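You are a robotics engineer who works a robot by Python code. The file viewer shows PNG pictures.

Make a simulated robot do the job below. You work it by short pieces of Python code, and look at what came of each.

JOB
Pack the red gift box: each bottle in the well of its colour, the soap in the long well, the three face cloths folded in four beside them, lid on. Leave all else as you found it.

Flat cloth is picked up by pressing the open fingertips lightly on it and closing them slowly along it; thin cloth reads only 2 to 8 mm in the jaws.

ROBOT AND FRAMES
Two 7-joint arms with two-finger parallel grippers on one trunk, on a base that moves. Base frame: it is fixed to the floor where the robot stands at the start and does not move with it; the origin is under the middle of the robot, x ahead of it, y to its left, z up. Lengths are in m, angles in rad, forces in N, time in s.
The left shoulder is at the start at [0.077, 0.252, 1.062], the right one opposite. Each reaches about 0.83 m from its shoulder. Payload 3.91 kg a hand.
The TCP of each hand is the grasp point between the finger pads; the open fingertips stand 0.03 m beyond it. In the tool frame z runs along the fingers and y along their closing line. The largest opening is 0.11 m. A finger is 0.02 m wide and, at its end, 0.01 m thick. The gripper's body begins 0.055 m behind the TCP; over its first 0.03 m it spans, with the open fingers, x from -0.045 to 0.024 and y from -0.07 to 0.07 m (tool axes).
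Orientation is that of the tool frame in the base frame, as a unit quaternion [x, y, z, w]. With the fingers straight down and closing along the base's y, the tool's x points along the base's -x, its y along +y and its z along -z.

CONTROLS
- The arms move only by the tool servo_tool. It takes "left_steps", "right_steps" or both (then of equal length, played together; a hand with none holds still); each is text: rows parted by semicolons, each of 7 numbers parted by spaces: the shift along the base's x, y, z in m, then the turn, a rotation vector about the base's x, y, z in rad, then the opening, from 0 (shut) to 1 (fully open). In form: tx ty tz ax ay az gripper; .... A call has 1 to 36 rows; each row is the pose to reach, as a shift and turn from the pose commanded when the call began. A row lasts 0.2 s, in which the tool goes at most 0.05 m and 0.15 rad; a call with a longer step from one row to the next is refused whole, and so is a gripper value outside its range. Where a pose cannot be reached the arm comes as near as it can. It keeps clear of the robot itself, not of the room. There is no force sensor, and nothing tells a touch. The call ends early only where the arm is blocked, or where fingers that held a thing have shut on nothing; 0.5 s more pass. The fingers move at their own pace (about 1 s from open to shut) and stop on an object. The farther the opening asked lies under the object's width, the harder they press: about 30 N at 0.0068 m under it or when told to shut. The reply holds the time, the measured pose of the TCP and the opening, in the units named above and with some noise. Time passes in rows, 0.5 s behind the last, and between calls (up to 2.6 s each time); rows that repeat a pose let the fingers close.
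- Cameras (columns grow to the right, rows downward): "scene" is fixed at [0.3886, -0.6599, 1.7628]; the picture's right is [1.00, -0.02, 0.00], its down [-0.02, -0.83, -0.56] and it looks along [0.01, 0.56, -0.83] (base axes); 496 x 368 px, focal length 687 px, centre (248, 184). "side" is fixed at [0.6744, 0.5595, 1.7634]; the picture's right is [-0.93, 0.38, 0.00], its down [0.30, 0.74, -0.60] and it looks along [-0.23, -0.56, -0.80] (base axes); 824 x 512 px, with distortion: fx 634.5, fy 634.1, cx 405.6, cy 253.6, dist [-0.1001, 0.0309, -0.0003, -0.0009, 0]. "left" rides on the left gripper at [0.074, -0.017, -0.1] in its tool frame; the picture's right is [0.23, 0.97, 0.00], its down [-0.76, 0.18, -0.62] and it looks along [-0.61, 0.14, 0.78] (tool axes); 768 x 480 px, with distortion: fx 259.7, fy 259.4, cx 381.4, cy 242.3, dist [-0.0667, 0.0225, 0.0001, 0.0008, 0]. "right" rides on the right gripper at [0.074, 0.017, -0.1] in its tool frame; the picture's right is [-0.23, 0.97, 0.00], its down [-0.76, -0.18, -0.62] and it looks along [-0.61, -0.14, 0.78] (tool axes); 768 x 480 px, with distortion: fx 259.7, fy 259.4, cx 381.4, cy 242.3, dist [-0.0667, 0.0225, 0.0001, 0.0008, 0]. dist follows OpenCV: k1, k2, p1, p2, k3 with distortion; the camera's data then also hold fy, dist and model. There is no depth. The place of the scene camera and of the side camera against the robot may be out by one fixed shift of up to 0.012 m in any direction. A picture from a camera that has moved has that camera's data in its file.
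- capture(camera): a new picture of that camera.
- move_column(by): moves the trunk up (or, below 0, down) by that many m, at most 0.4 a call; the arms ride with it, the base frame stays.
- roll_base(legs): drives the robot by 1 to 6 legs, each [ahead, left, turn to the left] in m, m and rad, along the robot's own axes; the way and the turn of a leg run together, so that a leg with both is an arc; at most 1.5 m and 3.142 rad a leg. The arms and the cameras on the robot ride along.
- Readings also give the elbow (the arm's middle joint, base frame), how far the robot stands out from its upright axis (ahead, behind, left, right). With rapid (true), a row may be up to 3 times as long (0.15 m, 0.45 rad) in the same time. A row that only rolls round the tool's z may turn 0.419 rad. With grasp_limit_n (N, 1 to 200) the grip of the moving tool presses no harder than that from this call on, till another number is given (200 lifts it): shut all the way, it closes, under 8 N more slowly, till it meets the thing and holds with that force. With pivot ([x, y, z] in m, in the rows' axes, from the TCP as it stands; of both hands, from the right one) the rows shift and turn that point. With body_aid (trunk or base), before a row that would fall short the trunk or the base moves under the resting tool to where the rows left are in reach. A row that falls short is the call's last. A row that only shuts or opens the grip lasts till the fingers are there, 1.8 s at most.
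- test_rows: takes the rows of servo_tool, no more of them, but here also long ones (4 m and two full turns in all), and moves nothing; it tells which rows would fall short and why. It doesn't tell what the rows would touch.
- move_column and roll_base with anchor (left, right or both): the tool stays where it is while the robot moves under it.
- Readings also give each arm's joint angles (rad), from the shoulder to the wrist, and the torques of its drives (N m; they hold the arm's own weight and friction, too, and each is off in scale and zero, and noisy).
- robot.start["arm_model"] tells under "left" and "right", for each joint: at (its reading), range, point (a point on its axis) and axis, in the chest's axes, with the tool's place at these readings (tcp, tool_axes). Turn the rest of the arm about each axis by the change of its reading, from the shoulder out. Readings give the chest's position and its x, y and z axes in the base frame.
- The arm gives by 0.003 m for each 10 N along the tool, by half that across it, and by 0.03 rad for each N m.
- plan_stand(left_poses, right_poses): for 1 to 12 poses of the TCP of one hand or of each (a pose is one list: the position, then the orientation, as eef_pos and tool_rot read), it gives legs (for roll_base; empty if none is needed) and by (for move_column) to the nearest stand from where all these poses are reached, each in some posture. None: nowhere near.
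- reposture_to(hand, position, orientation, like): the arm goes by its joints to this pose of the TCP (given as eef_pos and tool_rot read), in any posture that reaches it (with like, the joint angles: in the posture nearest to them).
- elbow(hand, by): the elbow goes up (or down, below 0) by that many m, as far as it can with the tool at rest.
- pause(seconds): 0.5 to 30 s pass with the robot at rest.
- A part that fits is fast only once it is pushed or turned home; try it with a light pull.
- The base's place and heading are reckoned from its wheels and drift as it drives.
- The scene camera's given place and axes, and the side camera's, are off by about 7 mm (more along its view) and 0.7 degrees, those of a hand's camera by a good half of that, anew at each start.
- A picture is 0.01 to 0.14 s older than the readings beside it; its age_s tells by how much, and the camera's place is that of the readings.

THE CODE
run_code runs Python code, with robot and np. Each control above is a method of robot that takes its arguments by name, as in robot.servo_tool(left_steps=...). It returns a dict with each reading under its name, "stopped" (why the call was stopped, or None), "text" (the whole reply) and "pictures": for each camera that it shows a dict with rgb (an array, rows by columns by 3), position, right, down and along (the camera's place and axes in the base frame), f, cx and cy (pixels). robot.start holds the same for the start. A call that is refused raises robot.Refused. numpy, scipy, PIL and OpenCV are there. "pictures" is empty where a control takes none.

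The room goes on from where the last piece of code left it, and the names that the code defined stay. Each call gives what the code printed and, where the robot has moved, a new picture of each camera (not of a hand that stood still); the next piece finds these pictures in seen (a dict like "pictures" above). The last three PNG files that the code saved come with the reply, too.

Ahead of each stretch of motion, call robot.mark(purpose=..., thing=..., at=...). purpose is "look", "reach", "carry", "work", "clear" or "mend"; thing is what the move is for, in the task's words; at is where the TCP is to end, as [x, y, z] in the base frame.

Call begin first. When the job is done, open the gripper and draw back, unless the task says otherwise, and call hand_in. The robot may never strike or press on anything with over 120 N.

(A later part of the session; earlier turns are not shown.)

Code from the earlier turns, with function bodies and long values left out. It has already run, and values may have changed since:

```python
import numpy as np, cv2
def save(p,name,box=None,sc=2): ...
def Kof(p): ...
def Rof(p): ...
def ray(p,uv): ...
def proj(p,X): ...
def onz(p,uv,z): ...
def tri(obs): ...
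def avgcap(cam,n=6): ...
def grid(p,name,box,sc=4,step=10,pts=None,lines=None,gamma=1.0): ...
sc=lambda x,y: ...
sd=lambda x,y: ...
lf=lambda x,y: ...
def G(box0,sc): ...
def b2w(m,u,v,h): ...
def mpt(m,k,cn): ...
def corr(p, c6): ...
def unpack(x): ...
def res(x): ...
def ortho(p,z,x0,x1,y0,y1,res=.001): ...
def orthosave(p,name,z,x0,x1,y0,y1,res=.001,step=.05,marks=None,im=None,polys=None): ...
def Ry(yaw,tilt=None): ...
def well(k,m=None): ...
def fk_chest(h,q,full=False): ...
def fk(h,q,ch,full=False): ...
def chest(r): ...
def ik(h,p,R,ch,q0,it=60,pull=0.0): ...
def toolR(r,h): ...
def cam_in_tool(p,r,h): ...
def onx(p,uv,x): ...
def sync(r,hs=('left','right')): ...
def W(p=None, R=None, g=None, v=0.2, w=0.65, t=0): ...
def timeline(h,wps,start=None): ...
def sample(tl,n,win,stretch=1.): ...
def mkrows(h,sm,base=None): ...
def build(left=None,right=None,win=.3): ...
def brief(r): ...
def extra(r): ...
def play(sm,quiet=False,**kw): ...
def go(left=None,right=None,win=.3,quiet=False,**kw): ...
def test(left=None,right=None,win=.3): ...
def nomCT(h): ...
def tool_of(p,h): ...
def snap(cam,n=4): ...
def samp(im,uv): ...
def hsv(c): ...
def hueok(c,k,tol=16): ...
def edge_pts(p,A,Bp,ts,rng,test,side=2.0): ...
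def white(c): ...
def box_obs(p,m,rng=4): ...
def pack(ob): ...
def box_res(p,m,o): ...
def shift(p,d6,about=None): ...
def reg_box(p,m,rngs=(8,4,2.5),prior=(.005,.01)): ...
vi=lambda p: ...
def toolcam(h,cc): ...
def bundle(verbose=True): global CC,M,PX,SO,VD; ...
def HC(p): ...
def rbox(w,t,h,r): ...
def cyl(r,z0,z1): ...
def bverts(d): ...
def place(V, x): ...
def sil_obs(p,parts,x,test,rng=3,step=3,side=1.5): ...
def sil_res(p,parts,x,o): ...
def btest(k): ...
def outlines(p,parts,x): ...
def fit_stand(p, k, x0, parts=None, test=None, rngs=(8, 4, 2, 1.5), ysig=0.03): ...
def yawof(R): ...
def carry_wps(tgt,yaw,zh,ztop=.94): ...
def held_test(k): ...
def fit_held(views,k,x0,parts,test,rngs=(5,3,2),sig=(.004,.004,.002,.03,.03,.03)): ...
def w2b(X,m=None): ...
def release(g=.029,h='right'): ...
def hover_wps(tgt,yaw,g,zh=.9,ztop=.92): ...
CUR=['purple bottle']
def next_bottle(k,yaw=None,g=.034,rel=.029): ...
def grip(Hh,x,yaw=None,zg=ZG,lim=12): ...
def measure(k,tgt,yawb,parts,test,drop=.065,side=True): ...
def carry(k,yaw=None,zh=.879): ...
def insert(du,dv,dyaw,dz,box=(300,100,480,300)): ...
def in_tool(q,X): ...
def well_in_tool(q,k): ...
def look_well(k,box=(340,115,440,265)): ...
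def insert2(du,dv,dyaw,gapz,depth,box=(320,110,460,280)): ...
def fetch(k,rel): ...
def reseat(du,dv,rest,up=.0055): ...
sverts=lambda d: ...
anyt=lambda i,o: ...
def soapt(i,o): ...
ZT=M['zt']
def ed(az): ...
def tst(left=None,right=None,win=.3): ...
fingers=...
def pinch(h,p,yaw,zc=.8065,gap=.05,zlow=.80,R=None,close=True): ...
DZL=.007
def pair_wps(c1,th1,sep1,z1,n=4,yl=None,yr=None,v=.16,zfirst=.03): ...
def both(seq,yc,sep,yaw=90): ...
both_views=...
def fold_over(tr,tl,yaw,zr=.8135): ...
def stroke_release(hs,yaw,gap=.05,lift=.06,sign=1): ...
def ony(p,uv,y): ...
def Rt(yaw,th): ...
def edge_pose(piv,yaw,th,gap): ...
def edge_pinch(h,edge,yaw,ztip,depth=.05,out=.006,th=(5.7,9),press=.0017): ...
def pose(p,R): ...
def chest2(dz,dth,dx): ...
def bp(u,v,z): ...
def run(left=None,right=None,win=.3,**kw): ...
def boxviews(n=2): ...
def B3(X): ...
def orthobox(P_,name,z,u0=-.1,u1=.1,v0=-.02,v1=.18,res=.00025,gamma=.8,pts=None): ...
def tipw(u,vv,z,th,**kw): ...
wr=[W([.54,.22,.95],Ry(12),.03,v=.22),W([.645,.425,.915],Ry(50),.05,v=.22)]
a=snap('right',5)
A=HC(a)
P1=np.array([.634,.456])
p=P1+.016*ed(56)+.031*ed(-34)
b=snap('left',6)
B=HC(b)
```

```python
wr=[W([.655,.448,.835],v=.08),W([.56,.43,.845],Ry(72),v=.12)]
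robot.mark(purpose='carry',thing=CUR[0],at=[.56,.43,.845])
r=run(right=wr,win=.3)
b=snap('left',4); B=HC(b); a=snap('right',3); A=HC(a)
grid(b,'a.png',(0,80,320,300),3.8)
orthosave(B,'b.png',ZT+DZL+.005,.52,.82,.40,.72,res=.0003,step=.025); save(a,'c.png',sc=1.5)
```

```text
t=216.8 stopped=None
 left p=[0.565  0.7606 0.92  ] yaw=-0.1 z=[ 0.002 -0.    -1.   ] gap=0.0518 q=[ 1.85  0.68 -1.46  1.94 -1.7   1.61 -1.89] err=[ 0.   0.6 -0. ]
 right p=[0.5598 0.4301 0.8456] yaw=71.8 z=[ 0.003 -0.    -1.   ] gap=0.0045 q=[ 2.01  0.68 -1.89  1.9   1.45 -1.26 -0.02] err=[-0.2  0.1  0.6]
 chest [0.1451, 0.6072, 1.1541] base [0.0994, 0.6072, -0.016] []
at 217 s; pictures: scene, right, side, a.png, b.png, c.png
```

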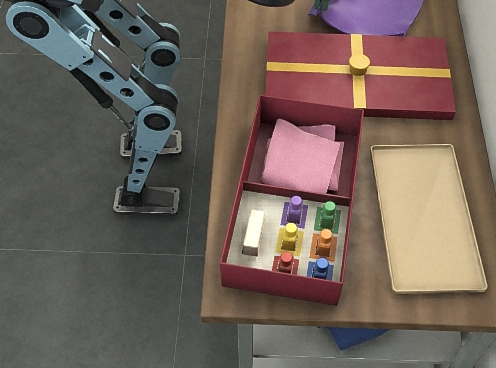

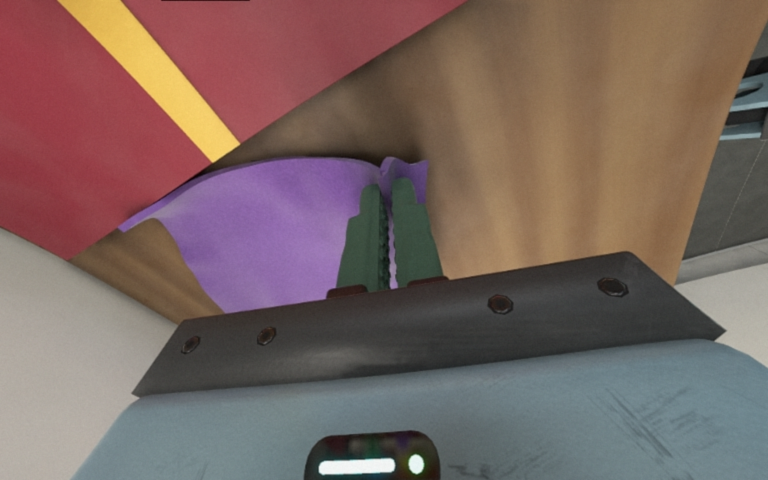

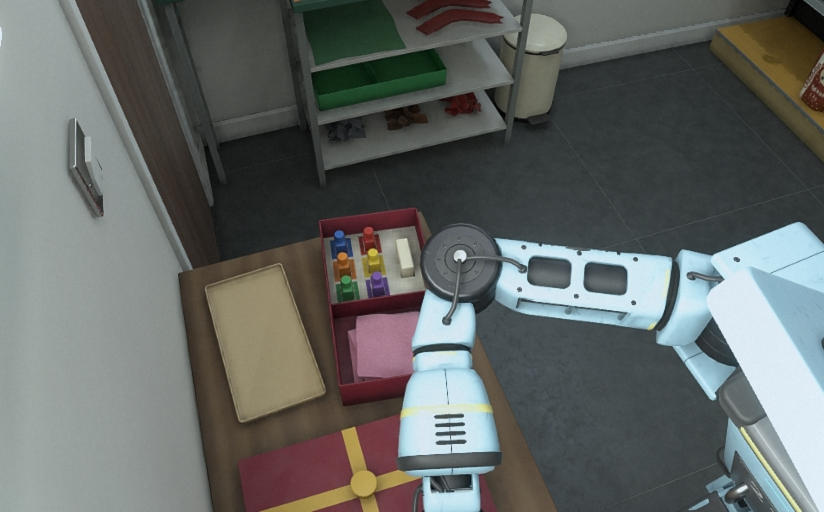

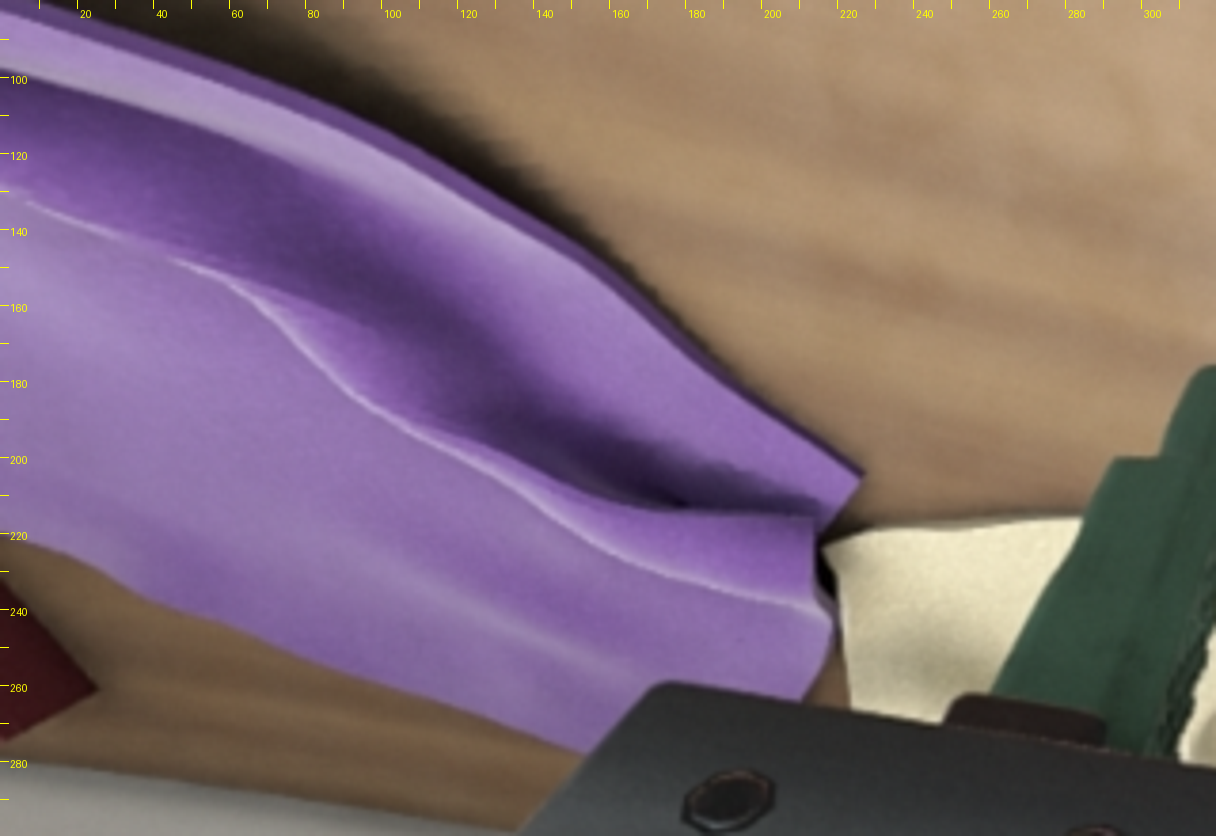

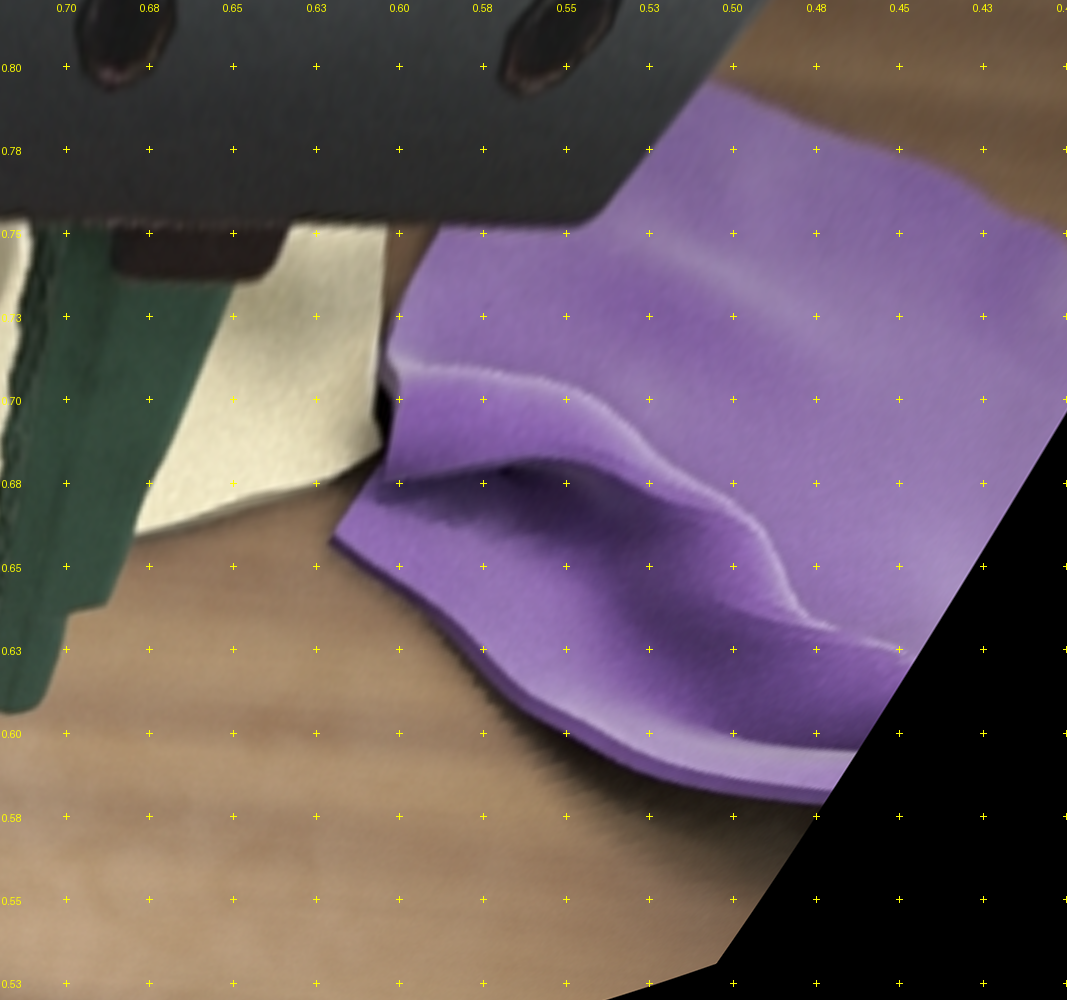

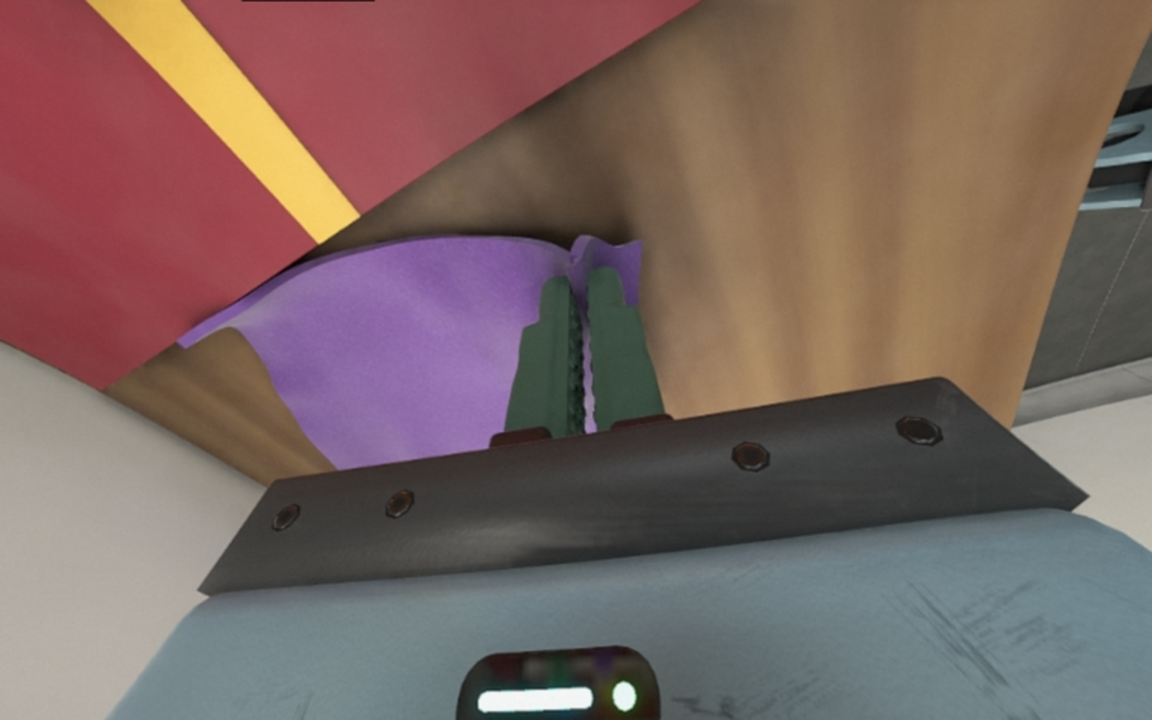

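```python
pl=np.array([.650,.592])-.029*ed(-27); print(pl)
wl=[W([.60,.66,.885],Ry(40),.048,v=.14),W([*pl,.848],Ry(63),v=.1)]
robot.mark(purpose='reach',thing=CUR[0],at=[*map(float,pl),.815])
r=run(left=wl,win=.3)
b=snap('left',4); B=HC(b)
grid(b,'a.png',(240,100,520,300),4)
orthosave(B,'b.png',ZT+DZL+.004,.58,.76,.52,.70,res=.0002,step=.02,polys=fingers(pl,63,.048))
```

```text
[0.6242 0.6052]
t=219.6 stopped=None
 left p=[0.6246 0.6056 0.8481] yaw=62.9 z=[ 0.     0.007 -1.   ] gap=0.0488 q=[ 1.73  0.16 -1.48  1.36 -1.86  1.56 -0.84] err=[0.4 0.4 0.1]
 right p=[0.5602 0.4302 0.8456] yaw=71.7 z=[ 0.001 -0.002 -1.   ] gap=0.0045 q=[ 2.01  0.68 -1.89  1.9   1.45 -1.26 -0.02] err=[0.2 0.2 0.6]
 chest [0.145, 0.6071, 1.1541] base [0.0994, 0.6072, -0.016] []
at 220 s; pictures: scene, left, side, a.png, b.png
```

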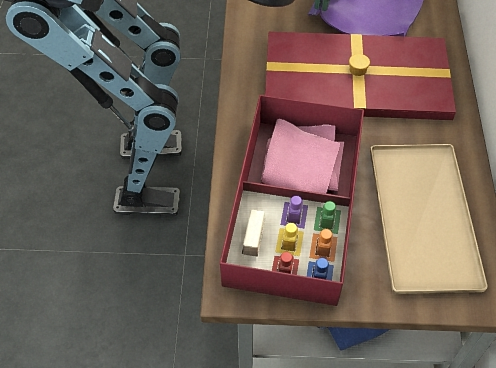

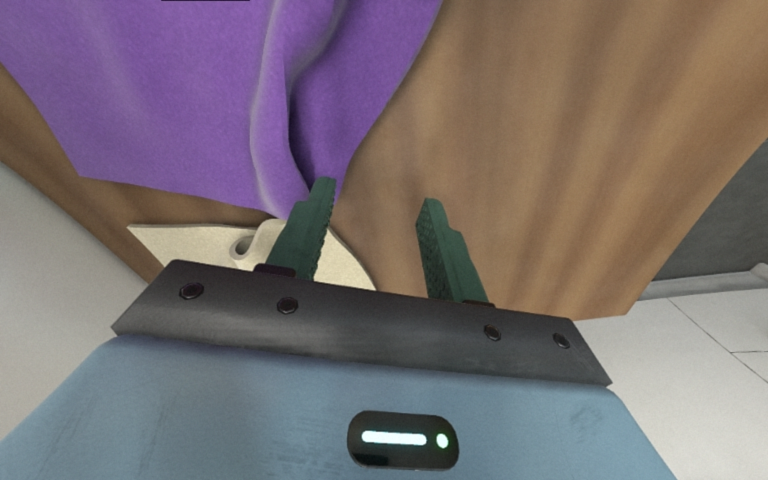

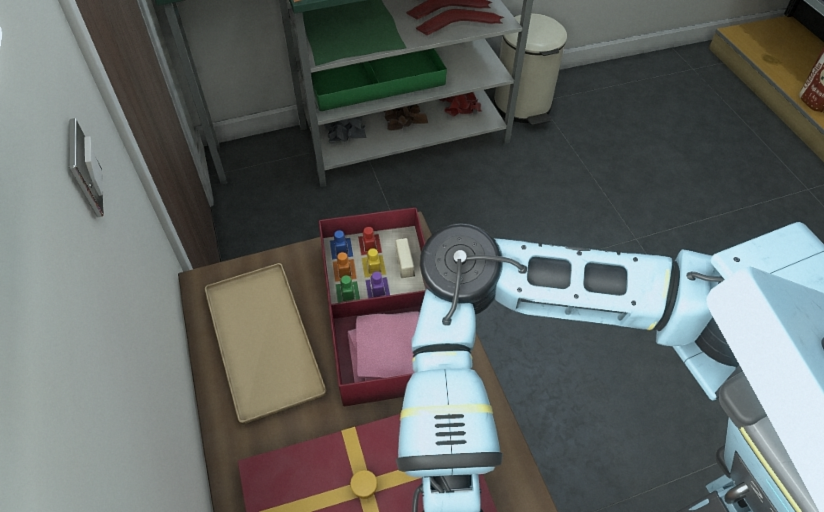

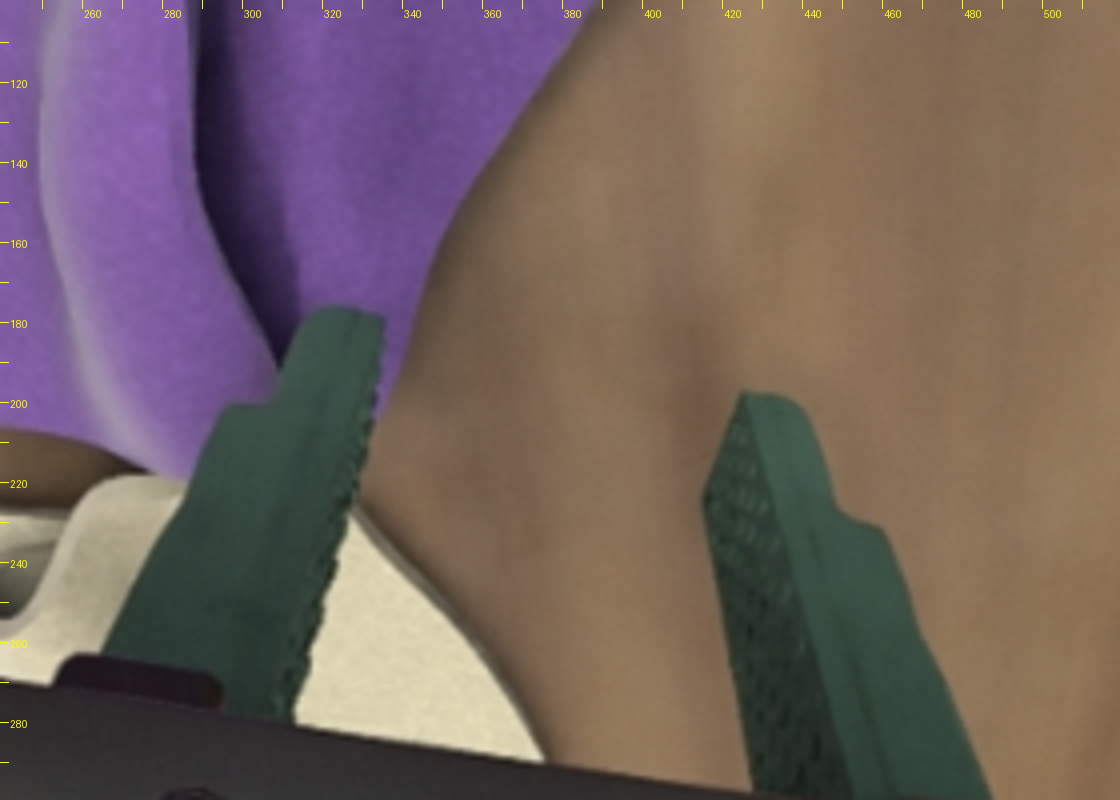

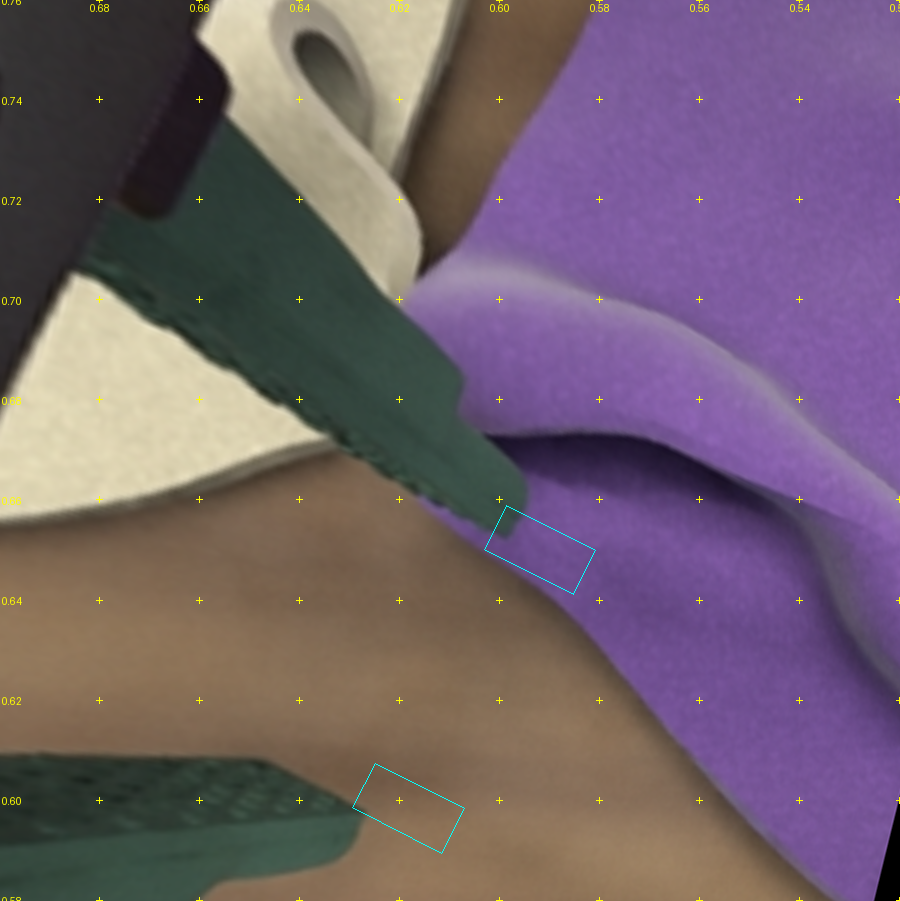

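```python
pl=np.array([.652,.587])-.029*ed(-27)
robot.mark(purpose='work',thing=CUR[0],at=[*map(float,pl+.075*ed(162)),.814])
zc=.8138
r=go(left=[W([*pl,zc+.01],v=.07),W([*pl,zc],v=.035)],win=.2,quiet=True); e=r['left_eef_pos'][2]-zc; print(e)
while e<.0008 and zc>.806:
    zc-=.002; r=go(left=[W([*pl,zc],t=.15)],win=0,quiet=True); e=r['left_eef_pos'][2]-zc; print(e)
zl1=r['left_eef_pos'][2]; zd=zl1-.0012
p1=pl+.08*ed(162)
r=run(left=[W([*(pl+.04*ed(157)),zd],Ry(72),v=.08),W([*p1,zd],Ry(82),v=.08),W([*(p1+[.012,-.002]),.845],v=.08)],win=.2)
b=snap('left',3); B=HC(b)
grid(b,'a.png',(160,0,520,300),3)
orthosave(B,'b.png',ZT+DZL+.004,.52,.76,.52,.70,res=.00025,step=.02)
```

```text
0.0023000000000000798
t=222.9 stopped=None
 left p=[0.5621 0.6227 0.8456] yaw=81.9 z=[ 0.003  0.005 -1.   ] gap=0.0488 q=[ 1.67  0.28 -1.47  1.67 -1.91  1.61 -0.33] err=[ 0.  -0.2  0.6]
 right p=[0.5602 0.43   0.8456] yaw=71.7 z=[ 0.001 -0.002 -1.   ] gap=0.0045 q=[ 2.01  0.68 -1.89  1.9   1.45 -1.26 -0.02] err=[0.2 0.  0.6]
 chest [0.1451, 0.6069, 1.1542] base [0.0994, 0.6072, -0.016] []
at 223 s; pictures: scene, left, side, a.png, b.png
```

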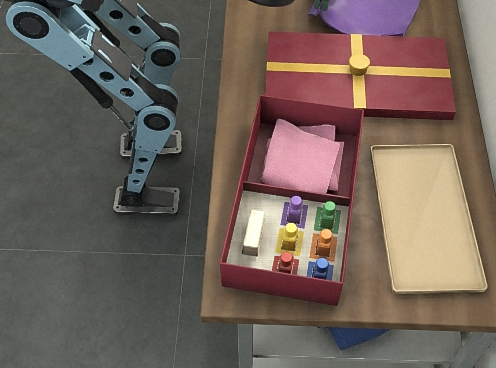

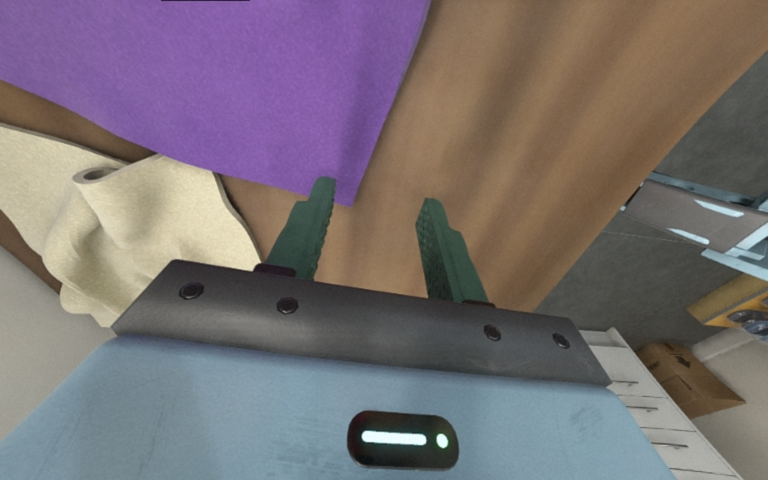

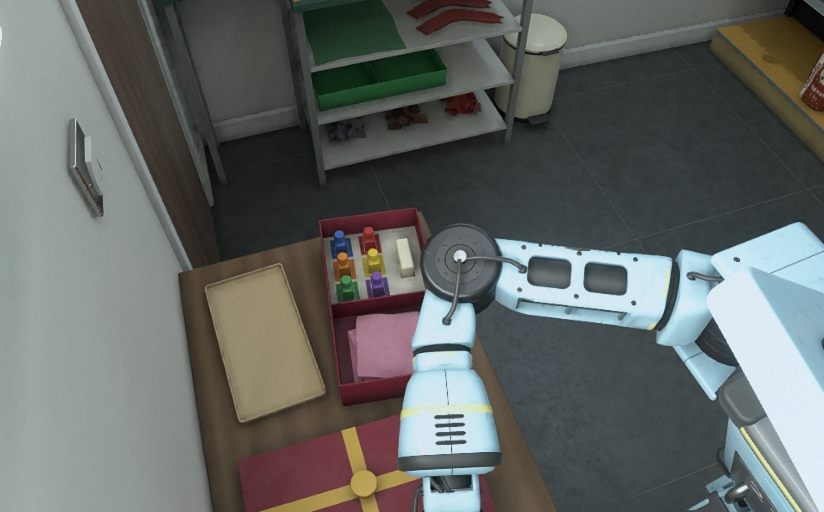

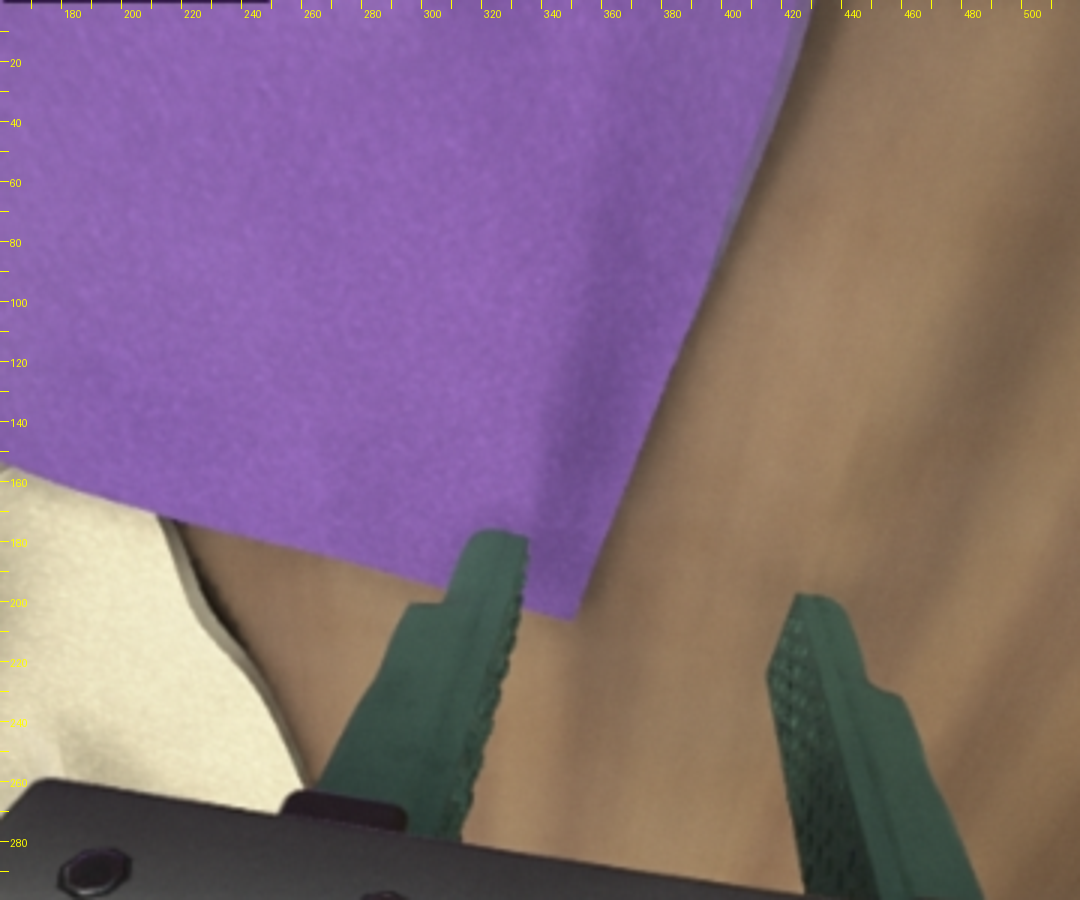

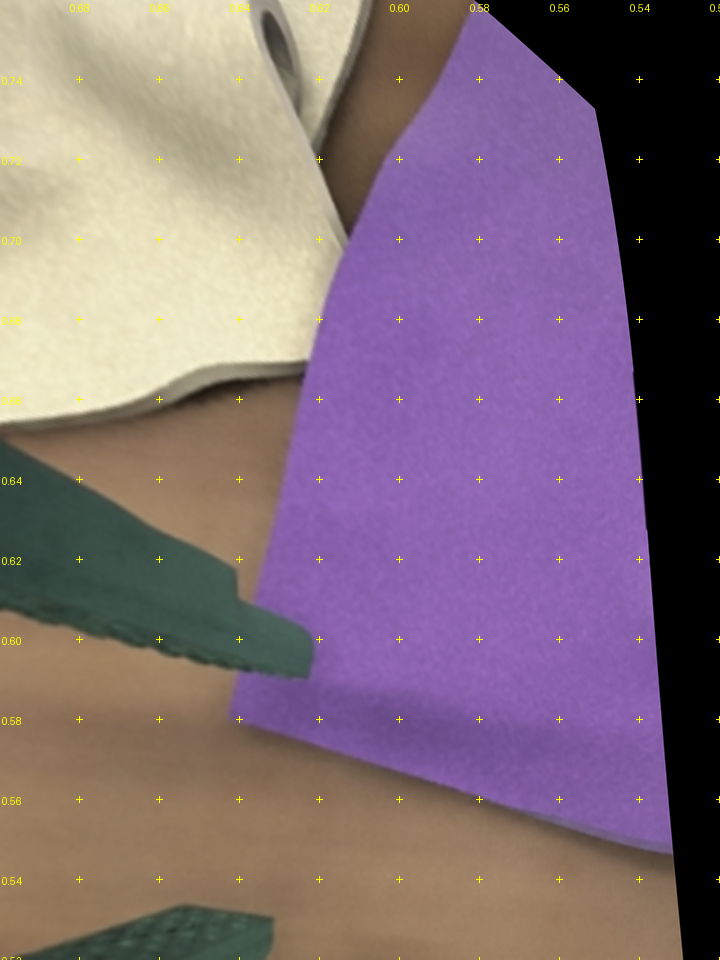

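```python
P2=np.array([.5805,.6425]); p=P2+.016*ed(256)+.031*ed(-14); print(p)
robot.mark(purpose='reach',thing=CUR[0],at=[*map(float,p),.814])
r=pinch('left',p,76,zc=.8138,gap=.048,zlow=.807)
```

```text
[0.6067 0.6195]
left press mm 2.5
t=230.7 stopped=None
 left p=[0.6065 0.6192 0.8165] yaw=75.9 z=[ 0.003  0.002 -1.   ] gap=0.0072 q=[ 1.66  0.22 -1.49  1.44 -1.92  1.53 -0.59] err=[-0.2 -0.3  2.2]
 right p=[0.5599 0.43   0.8457] yaw=71.7 z=[ 0.001 -0.002 -1.   ] gap=0.0045 q=[ 2.01  0.68 -1.89  1.9   1.45 -1.26 -0.02] err=[-0.1  0.   0.7]
 chest [0.1448, 0.6069, 1.1542] base [0.0994, 0.6072, -0.016] []
at 231 s; pictures: scene, left, side, a.png, b.png
```

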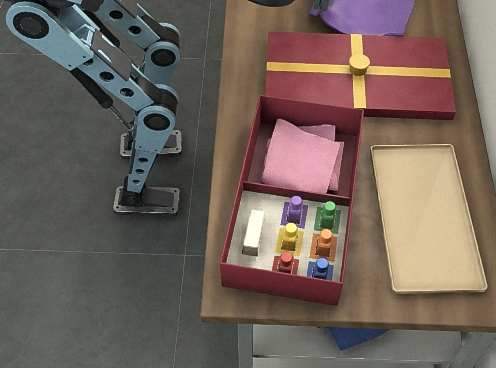

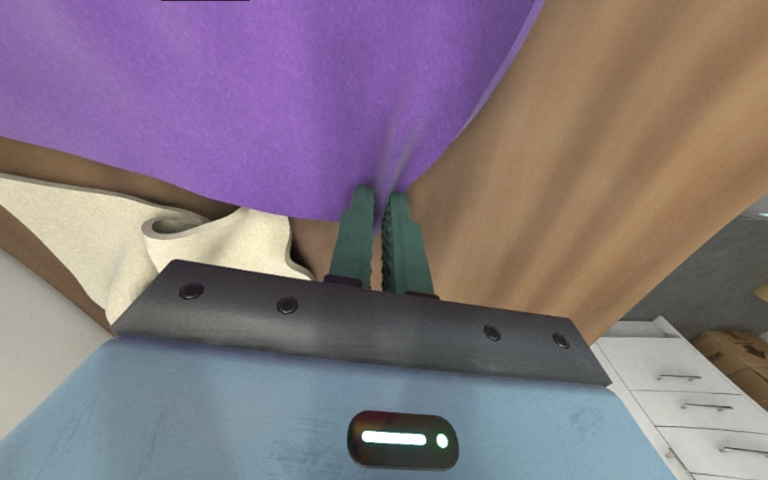

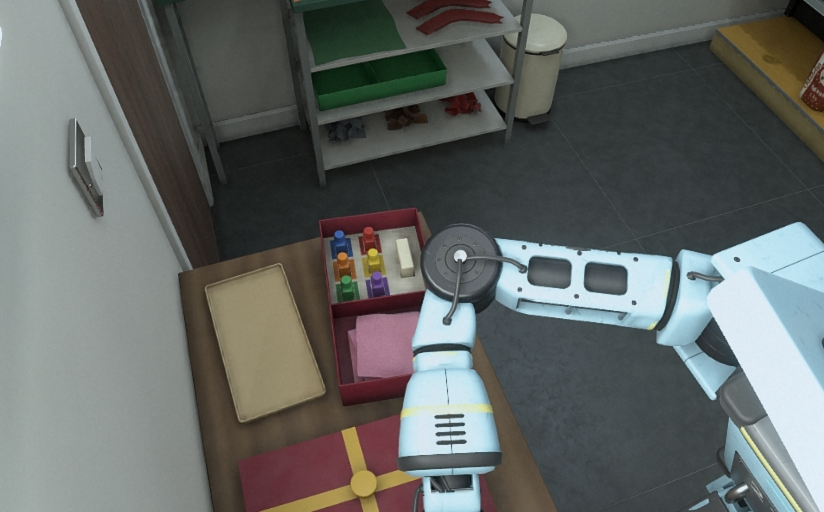

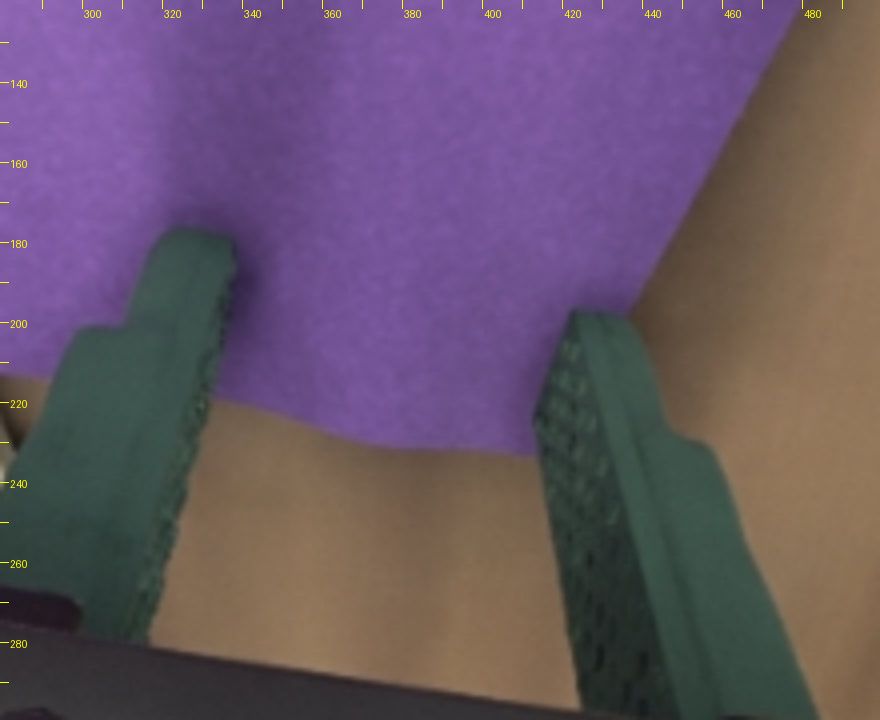

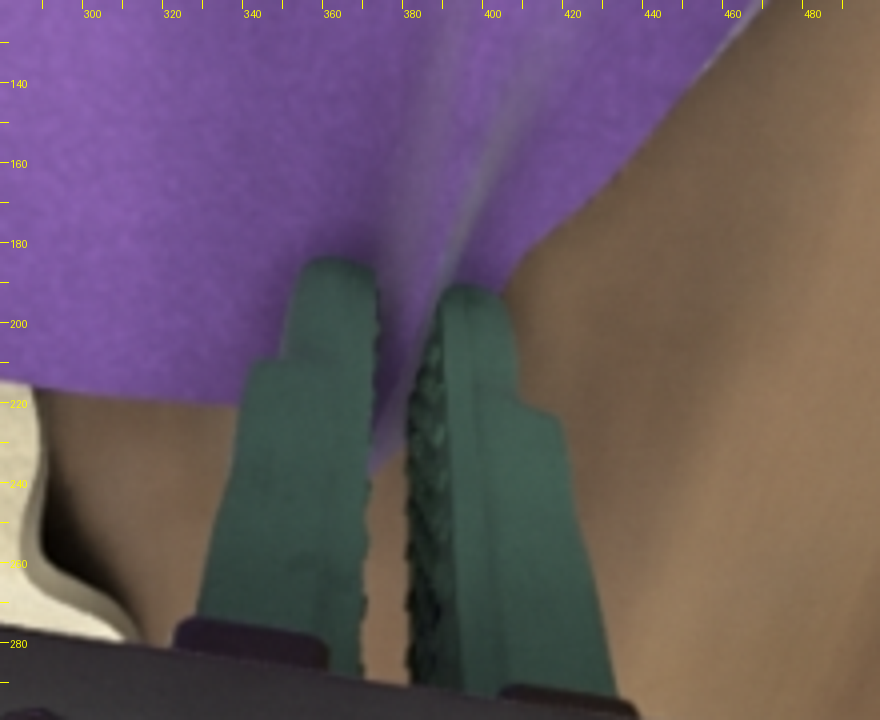

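```python
YC=.60
wl,wr=pair_wps([.50,YC],90,.212,1.045)
wl2,wr2=both([(.43,1.04,dict(v=.14)),(.42,1.018,dict(v=.06)),(.495,.982,dict(v=.12)),(.56,.94,dict(v=.12)),(.615,.895,dict(v=.1))],YC,.216)
print(tst(wl+wl2,wr+wr2))
robot.mark(purpose='carry',thing=CUR[0],at=[.43,YC-.108,1.04])
r=run(wl+wl2[:1],wr+wr2[:1],win=.4)
a=snap('right',1); b=snap('left',1); save(a,'a.png',sc=1.5); save(b,'b.png',sc=1.5)
```

```text
True
t=234.2 stopped=None
 left p=[0.4299 0.7063 1.048 ] yaw=89.8 z=[ 0.003 -0.006 -1.   ] gap=0.0041 q=[ 2.12  0.56 -1.34  2.3  -1.32  1.72  0.2 ] err=[-0.1 -1.7  1. ]
 right p=[0.4297 0.4939 1.0412] yaw=89.7 z=[-0.001  0.004 -1.   ] gap=0.0045 q=[ 2.37  0.62 -1.61  2.31  1.89 -1.5   0.1 ] err=[-0.3  1.9  1.2]
 chest [0.1448, 0.607, 1.1551] base [0.0994, 0.6072, -0.016] []
at 235 s; pictures: scene, right, left, side, a.png, b.png
```

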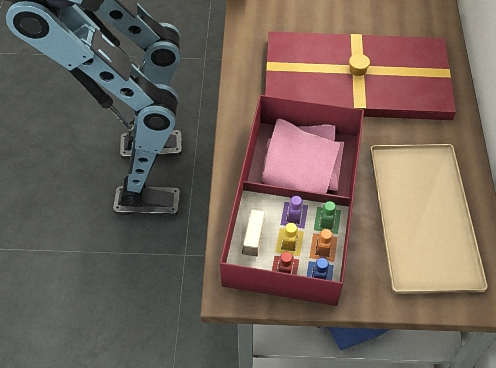

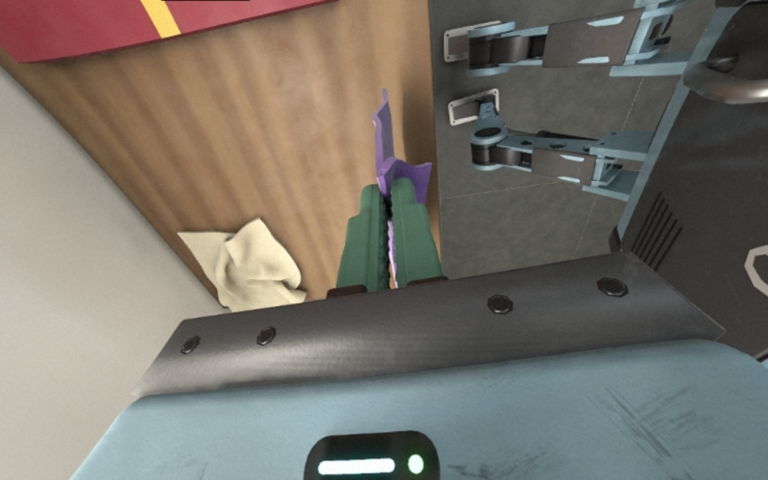

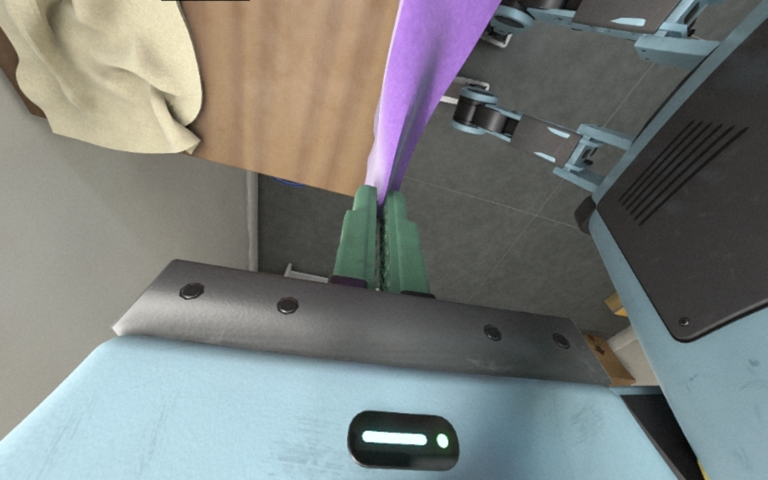

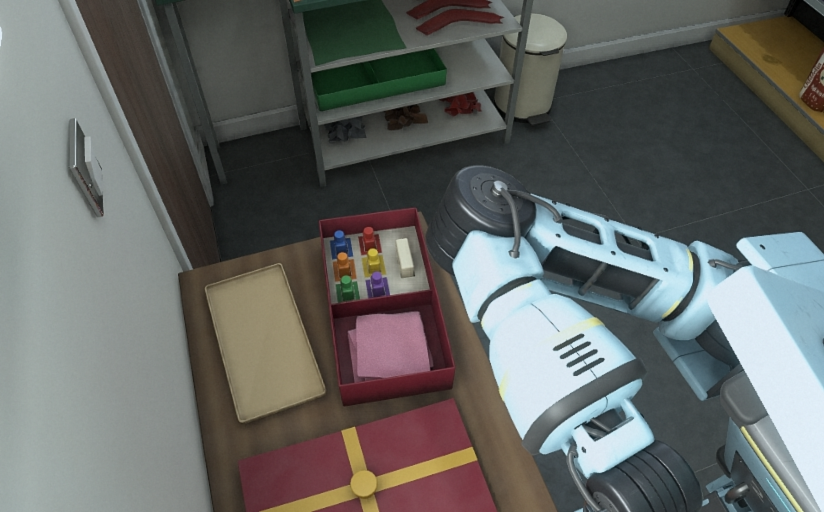

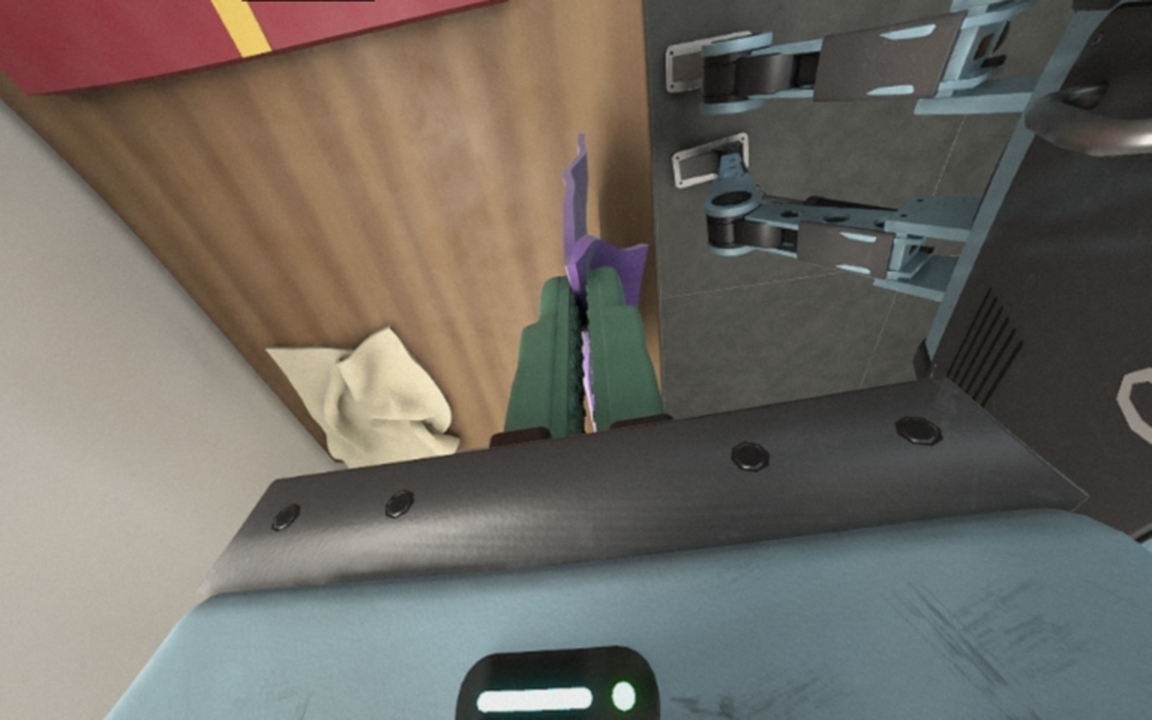

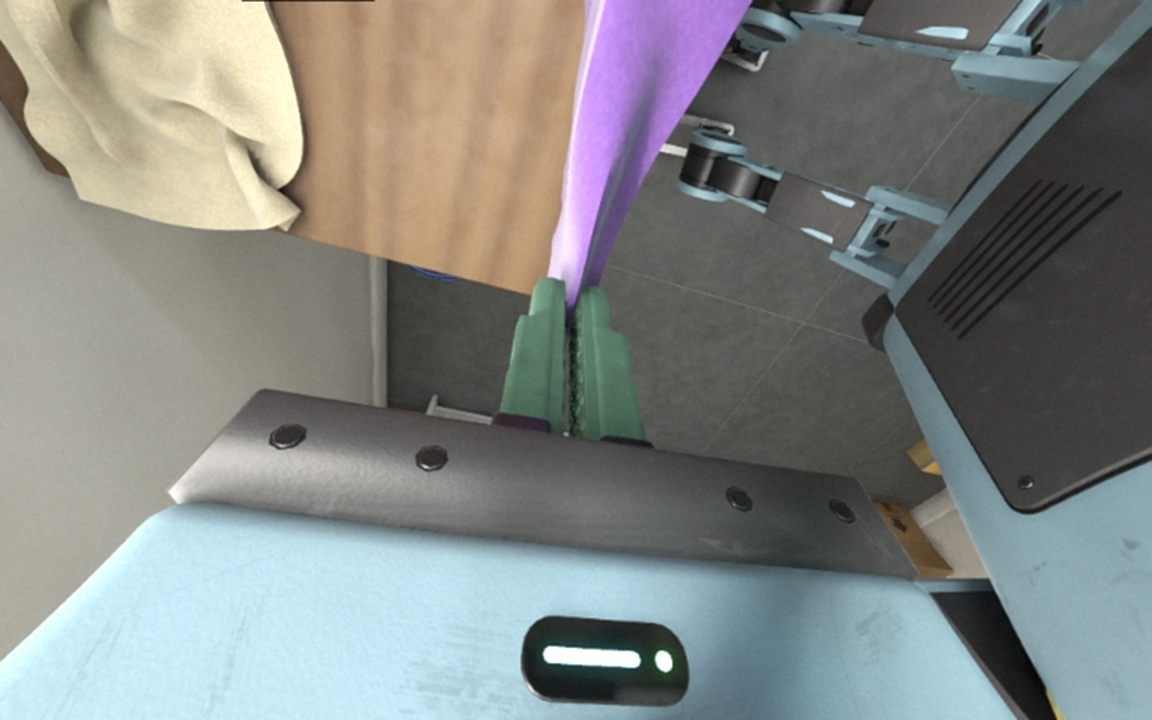

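```python
SEP=.210
wl2,wr2=both([(.422,1.014,dict(v=.06)),(.495,.98,dict(v=.12)),(.56,.94,dict(v=.12)),(.605,.895,dict(v=.1))],YC,SEP)
robot.mark(purpose='work',thing=CUR[0],at=[.605,YC-SEP/2,.895])
r=run(wl2,wr2,win=.3)
a,b=both_views(.38,.70,.42,.80)
save(a,'c.png',sc=1.5)
```

```text
t=239.6 stopped=None
 left p=[0.604  0.7051 0.9033] yaw=89.8 z=[ 0.003 -0.    -1.   ] gap=0.0041 q=[ 1.88  0.48 -1.55  1.7  -1.7   1.55 -0.35] err=[-1.   0.1  1.3]
 right p=[0.6052 0.496  0.8958] yaw=89.9 z=[-0.003  0.    -1.   ] gap=0.0045 q=[ 2.07  0.47 -1.81  1.69  1.59 -1.35 -0.37] err=[0.2 1.  0.8]
 chest [0.1446, 0.607, 1.1552] base [0.0994, 0.6072, -0.016] []
at 240 s; pictures: scene, right, left, side, a.png, b.png, c.png
```

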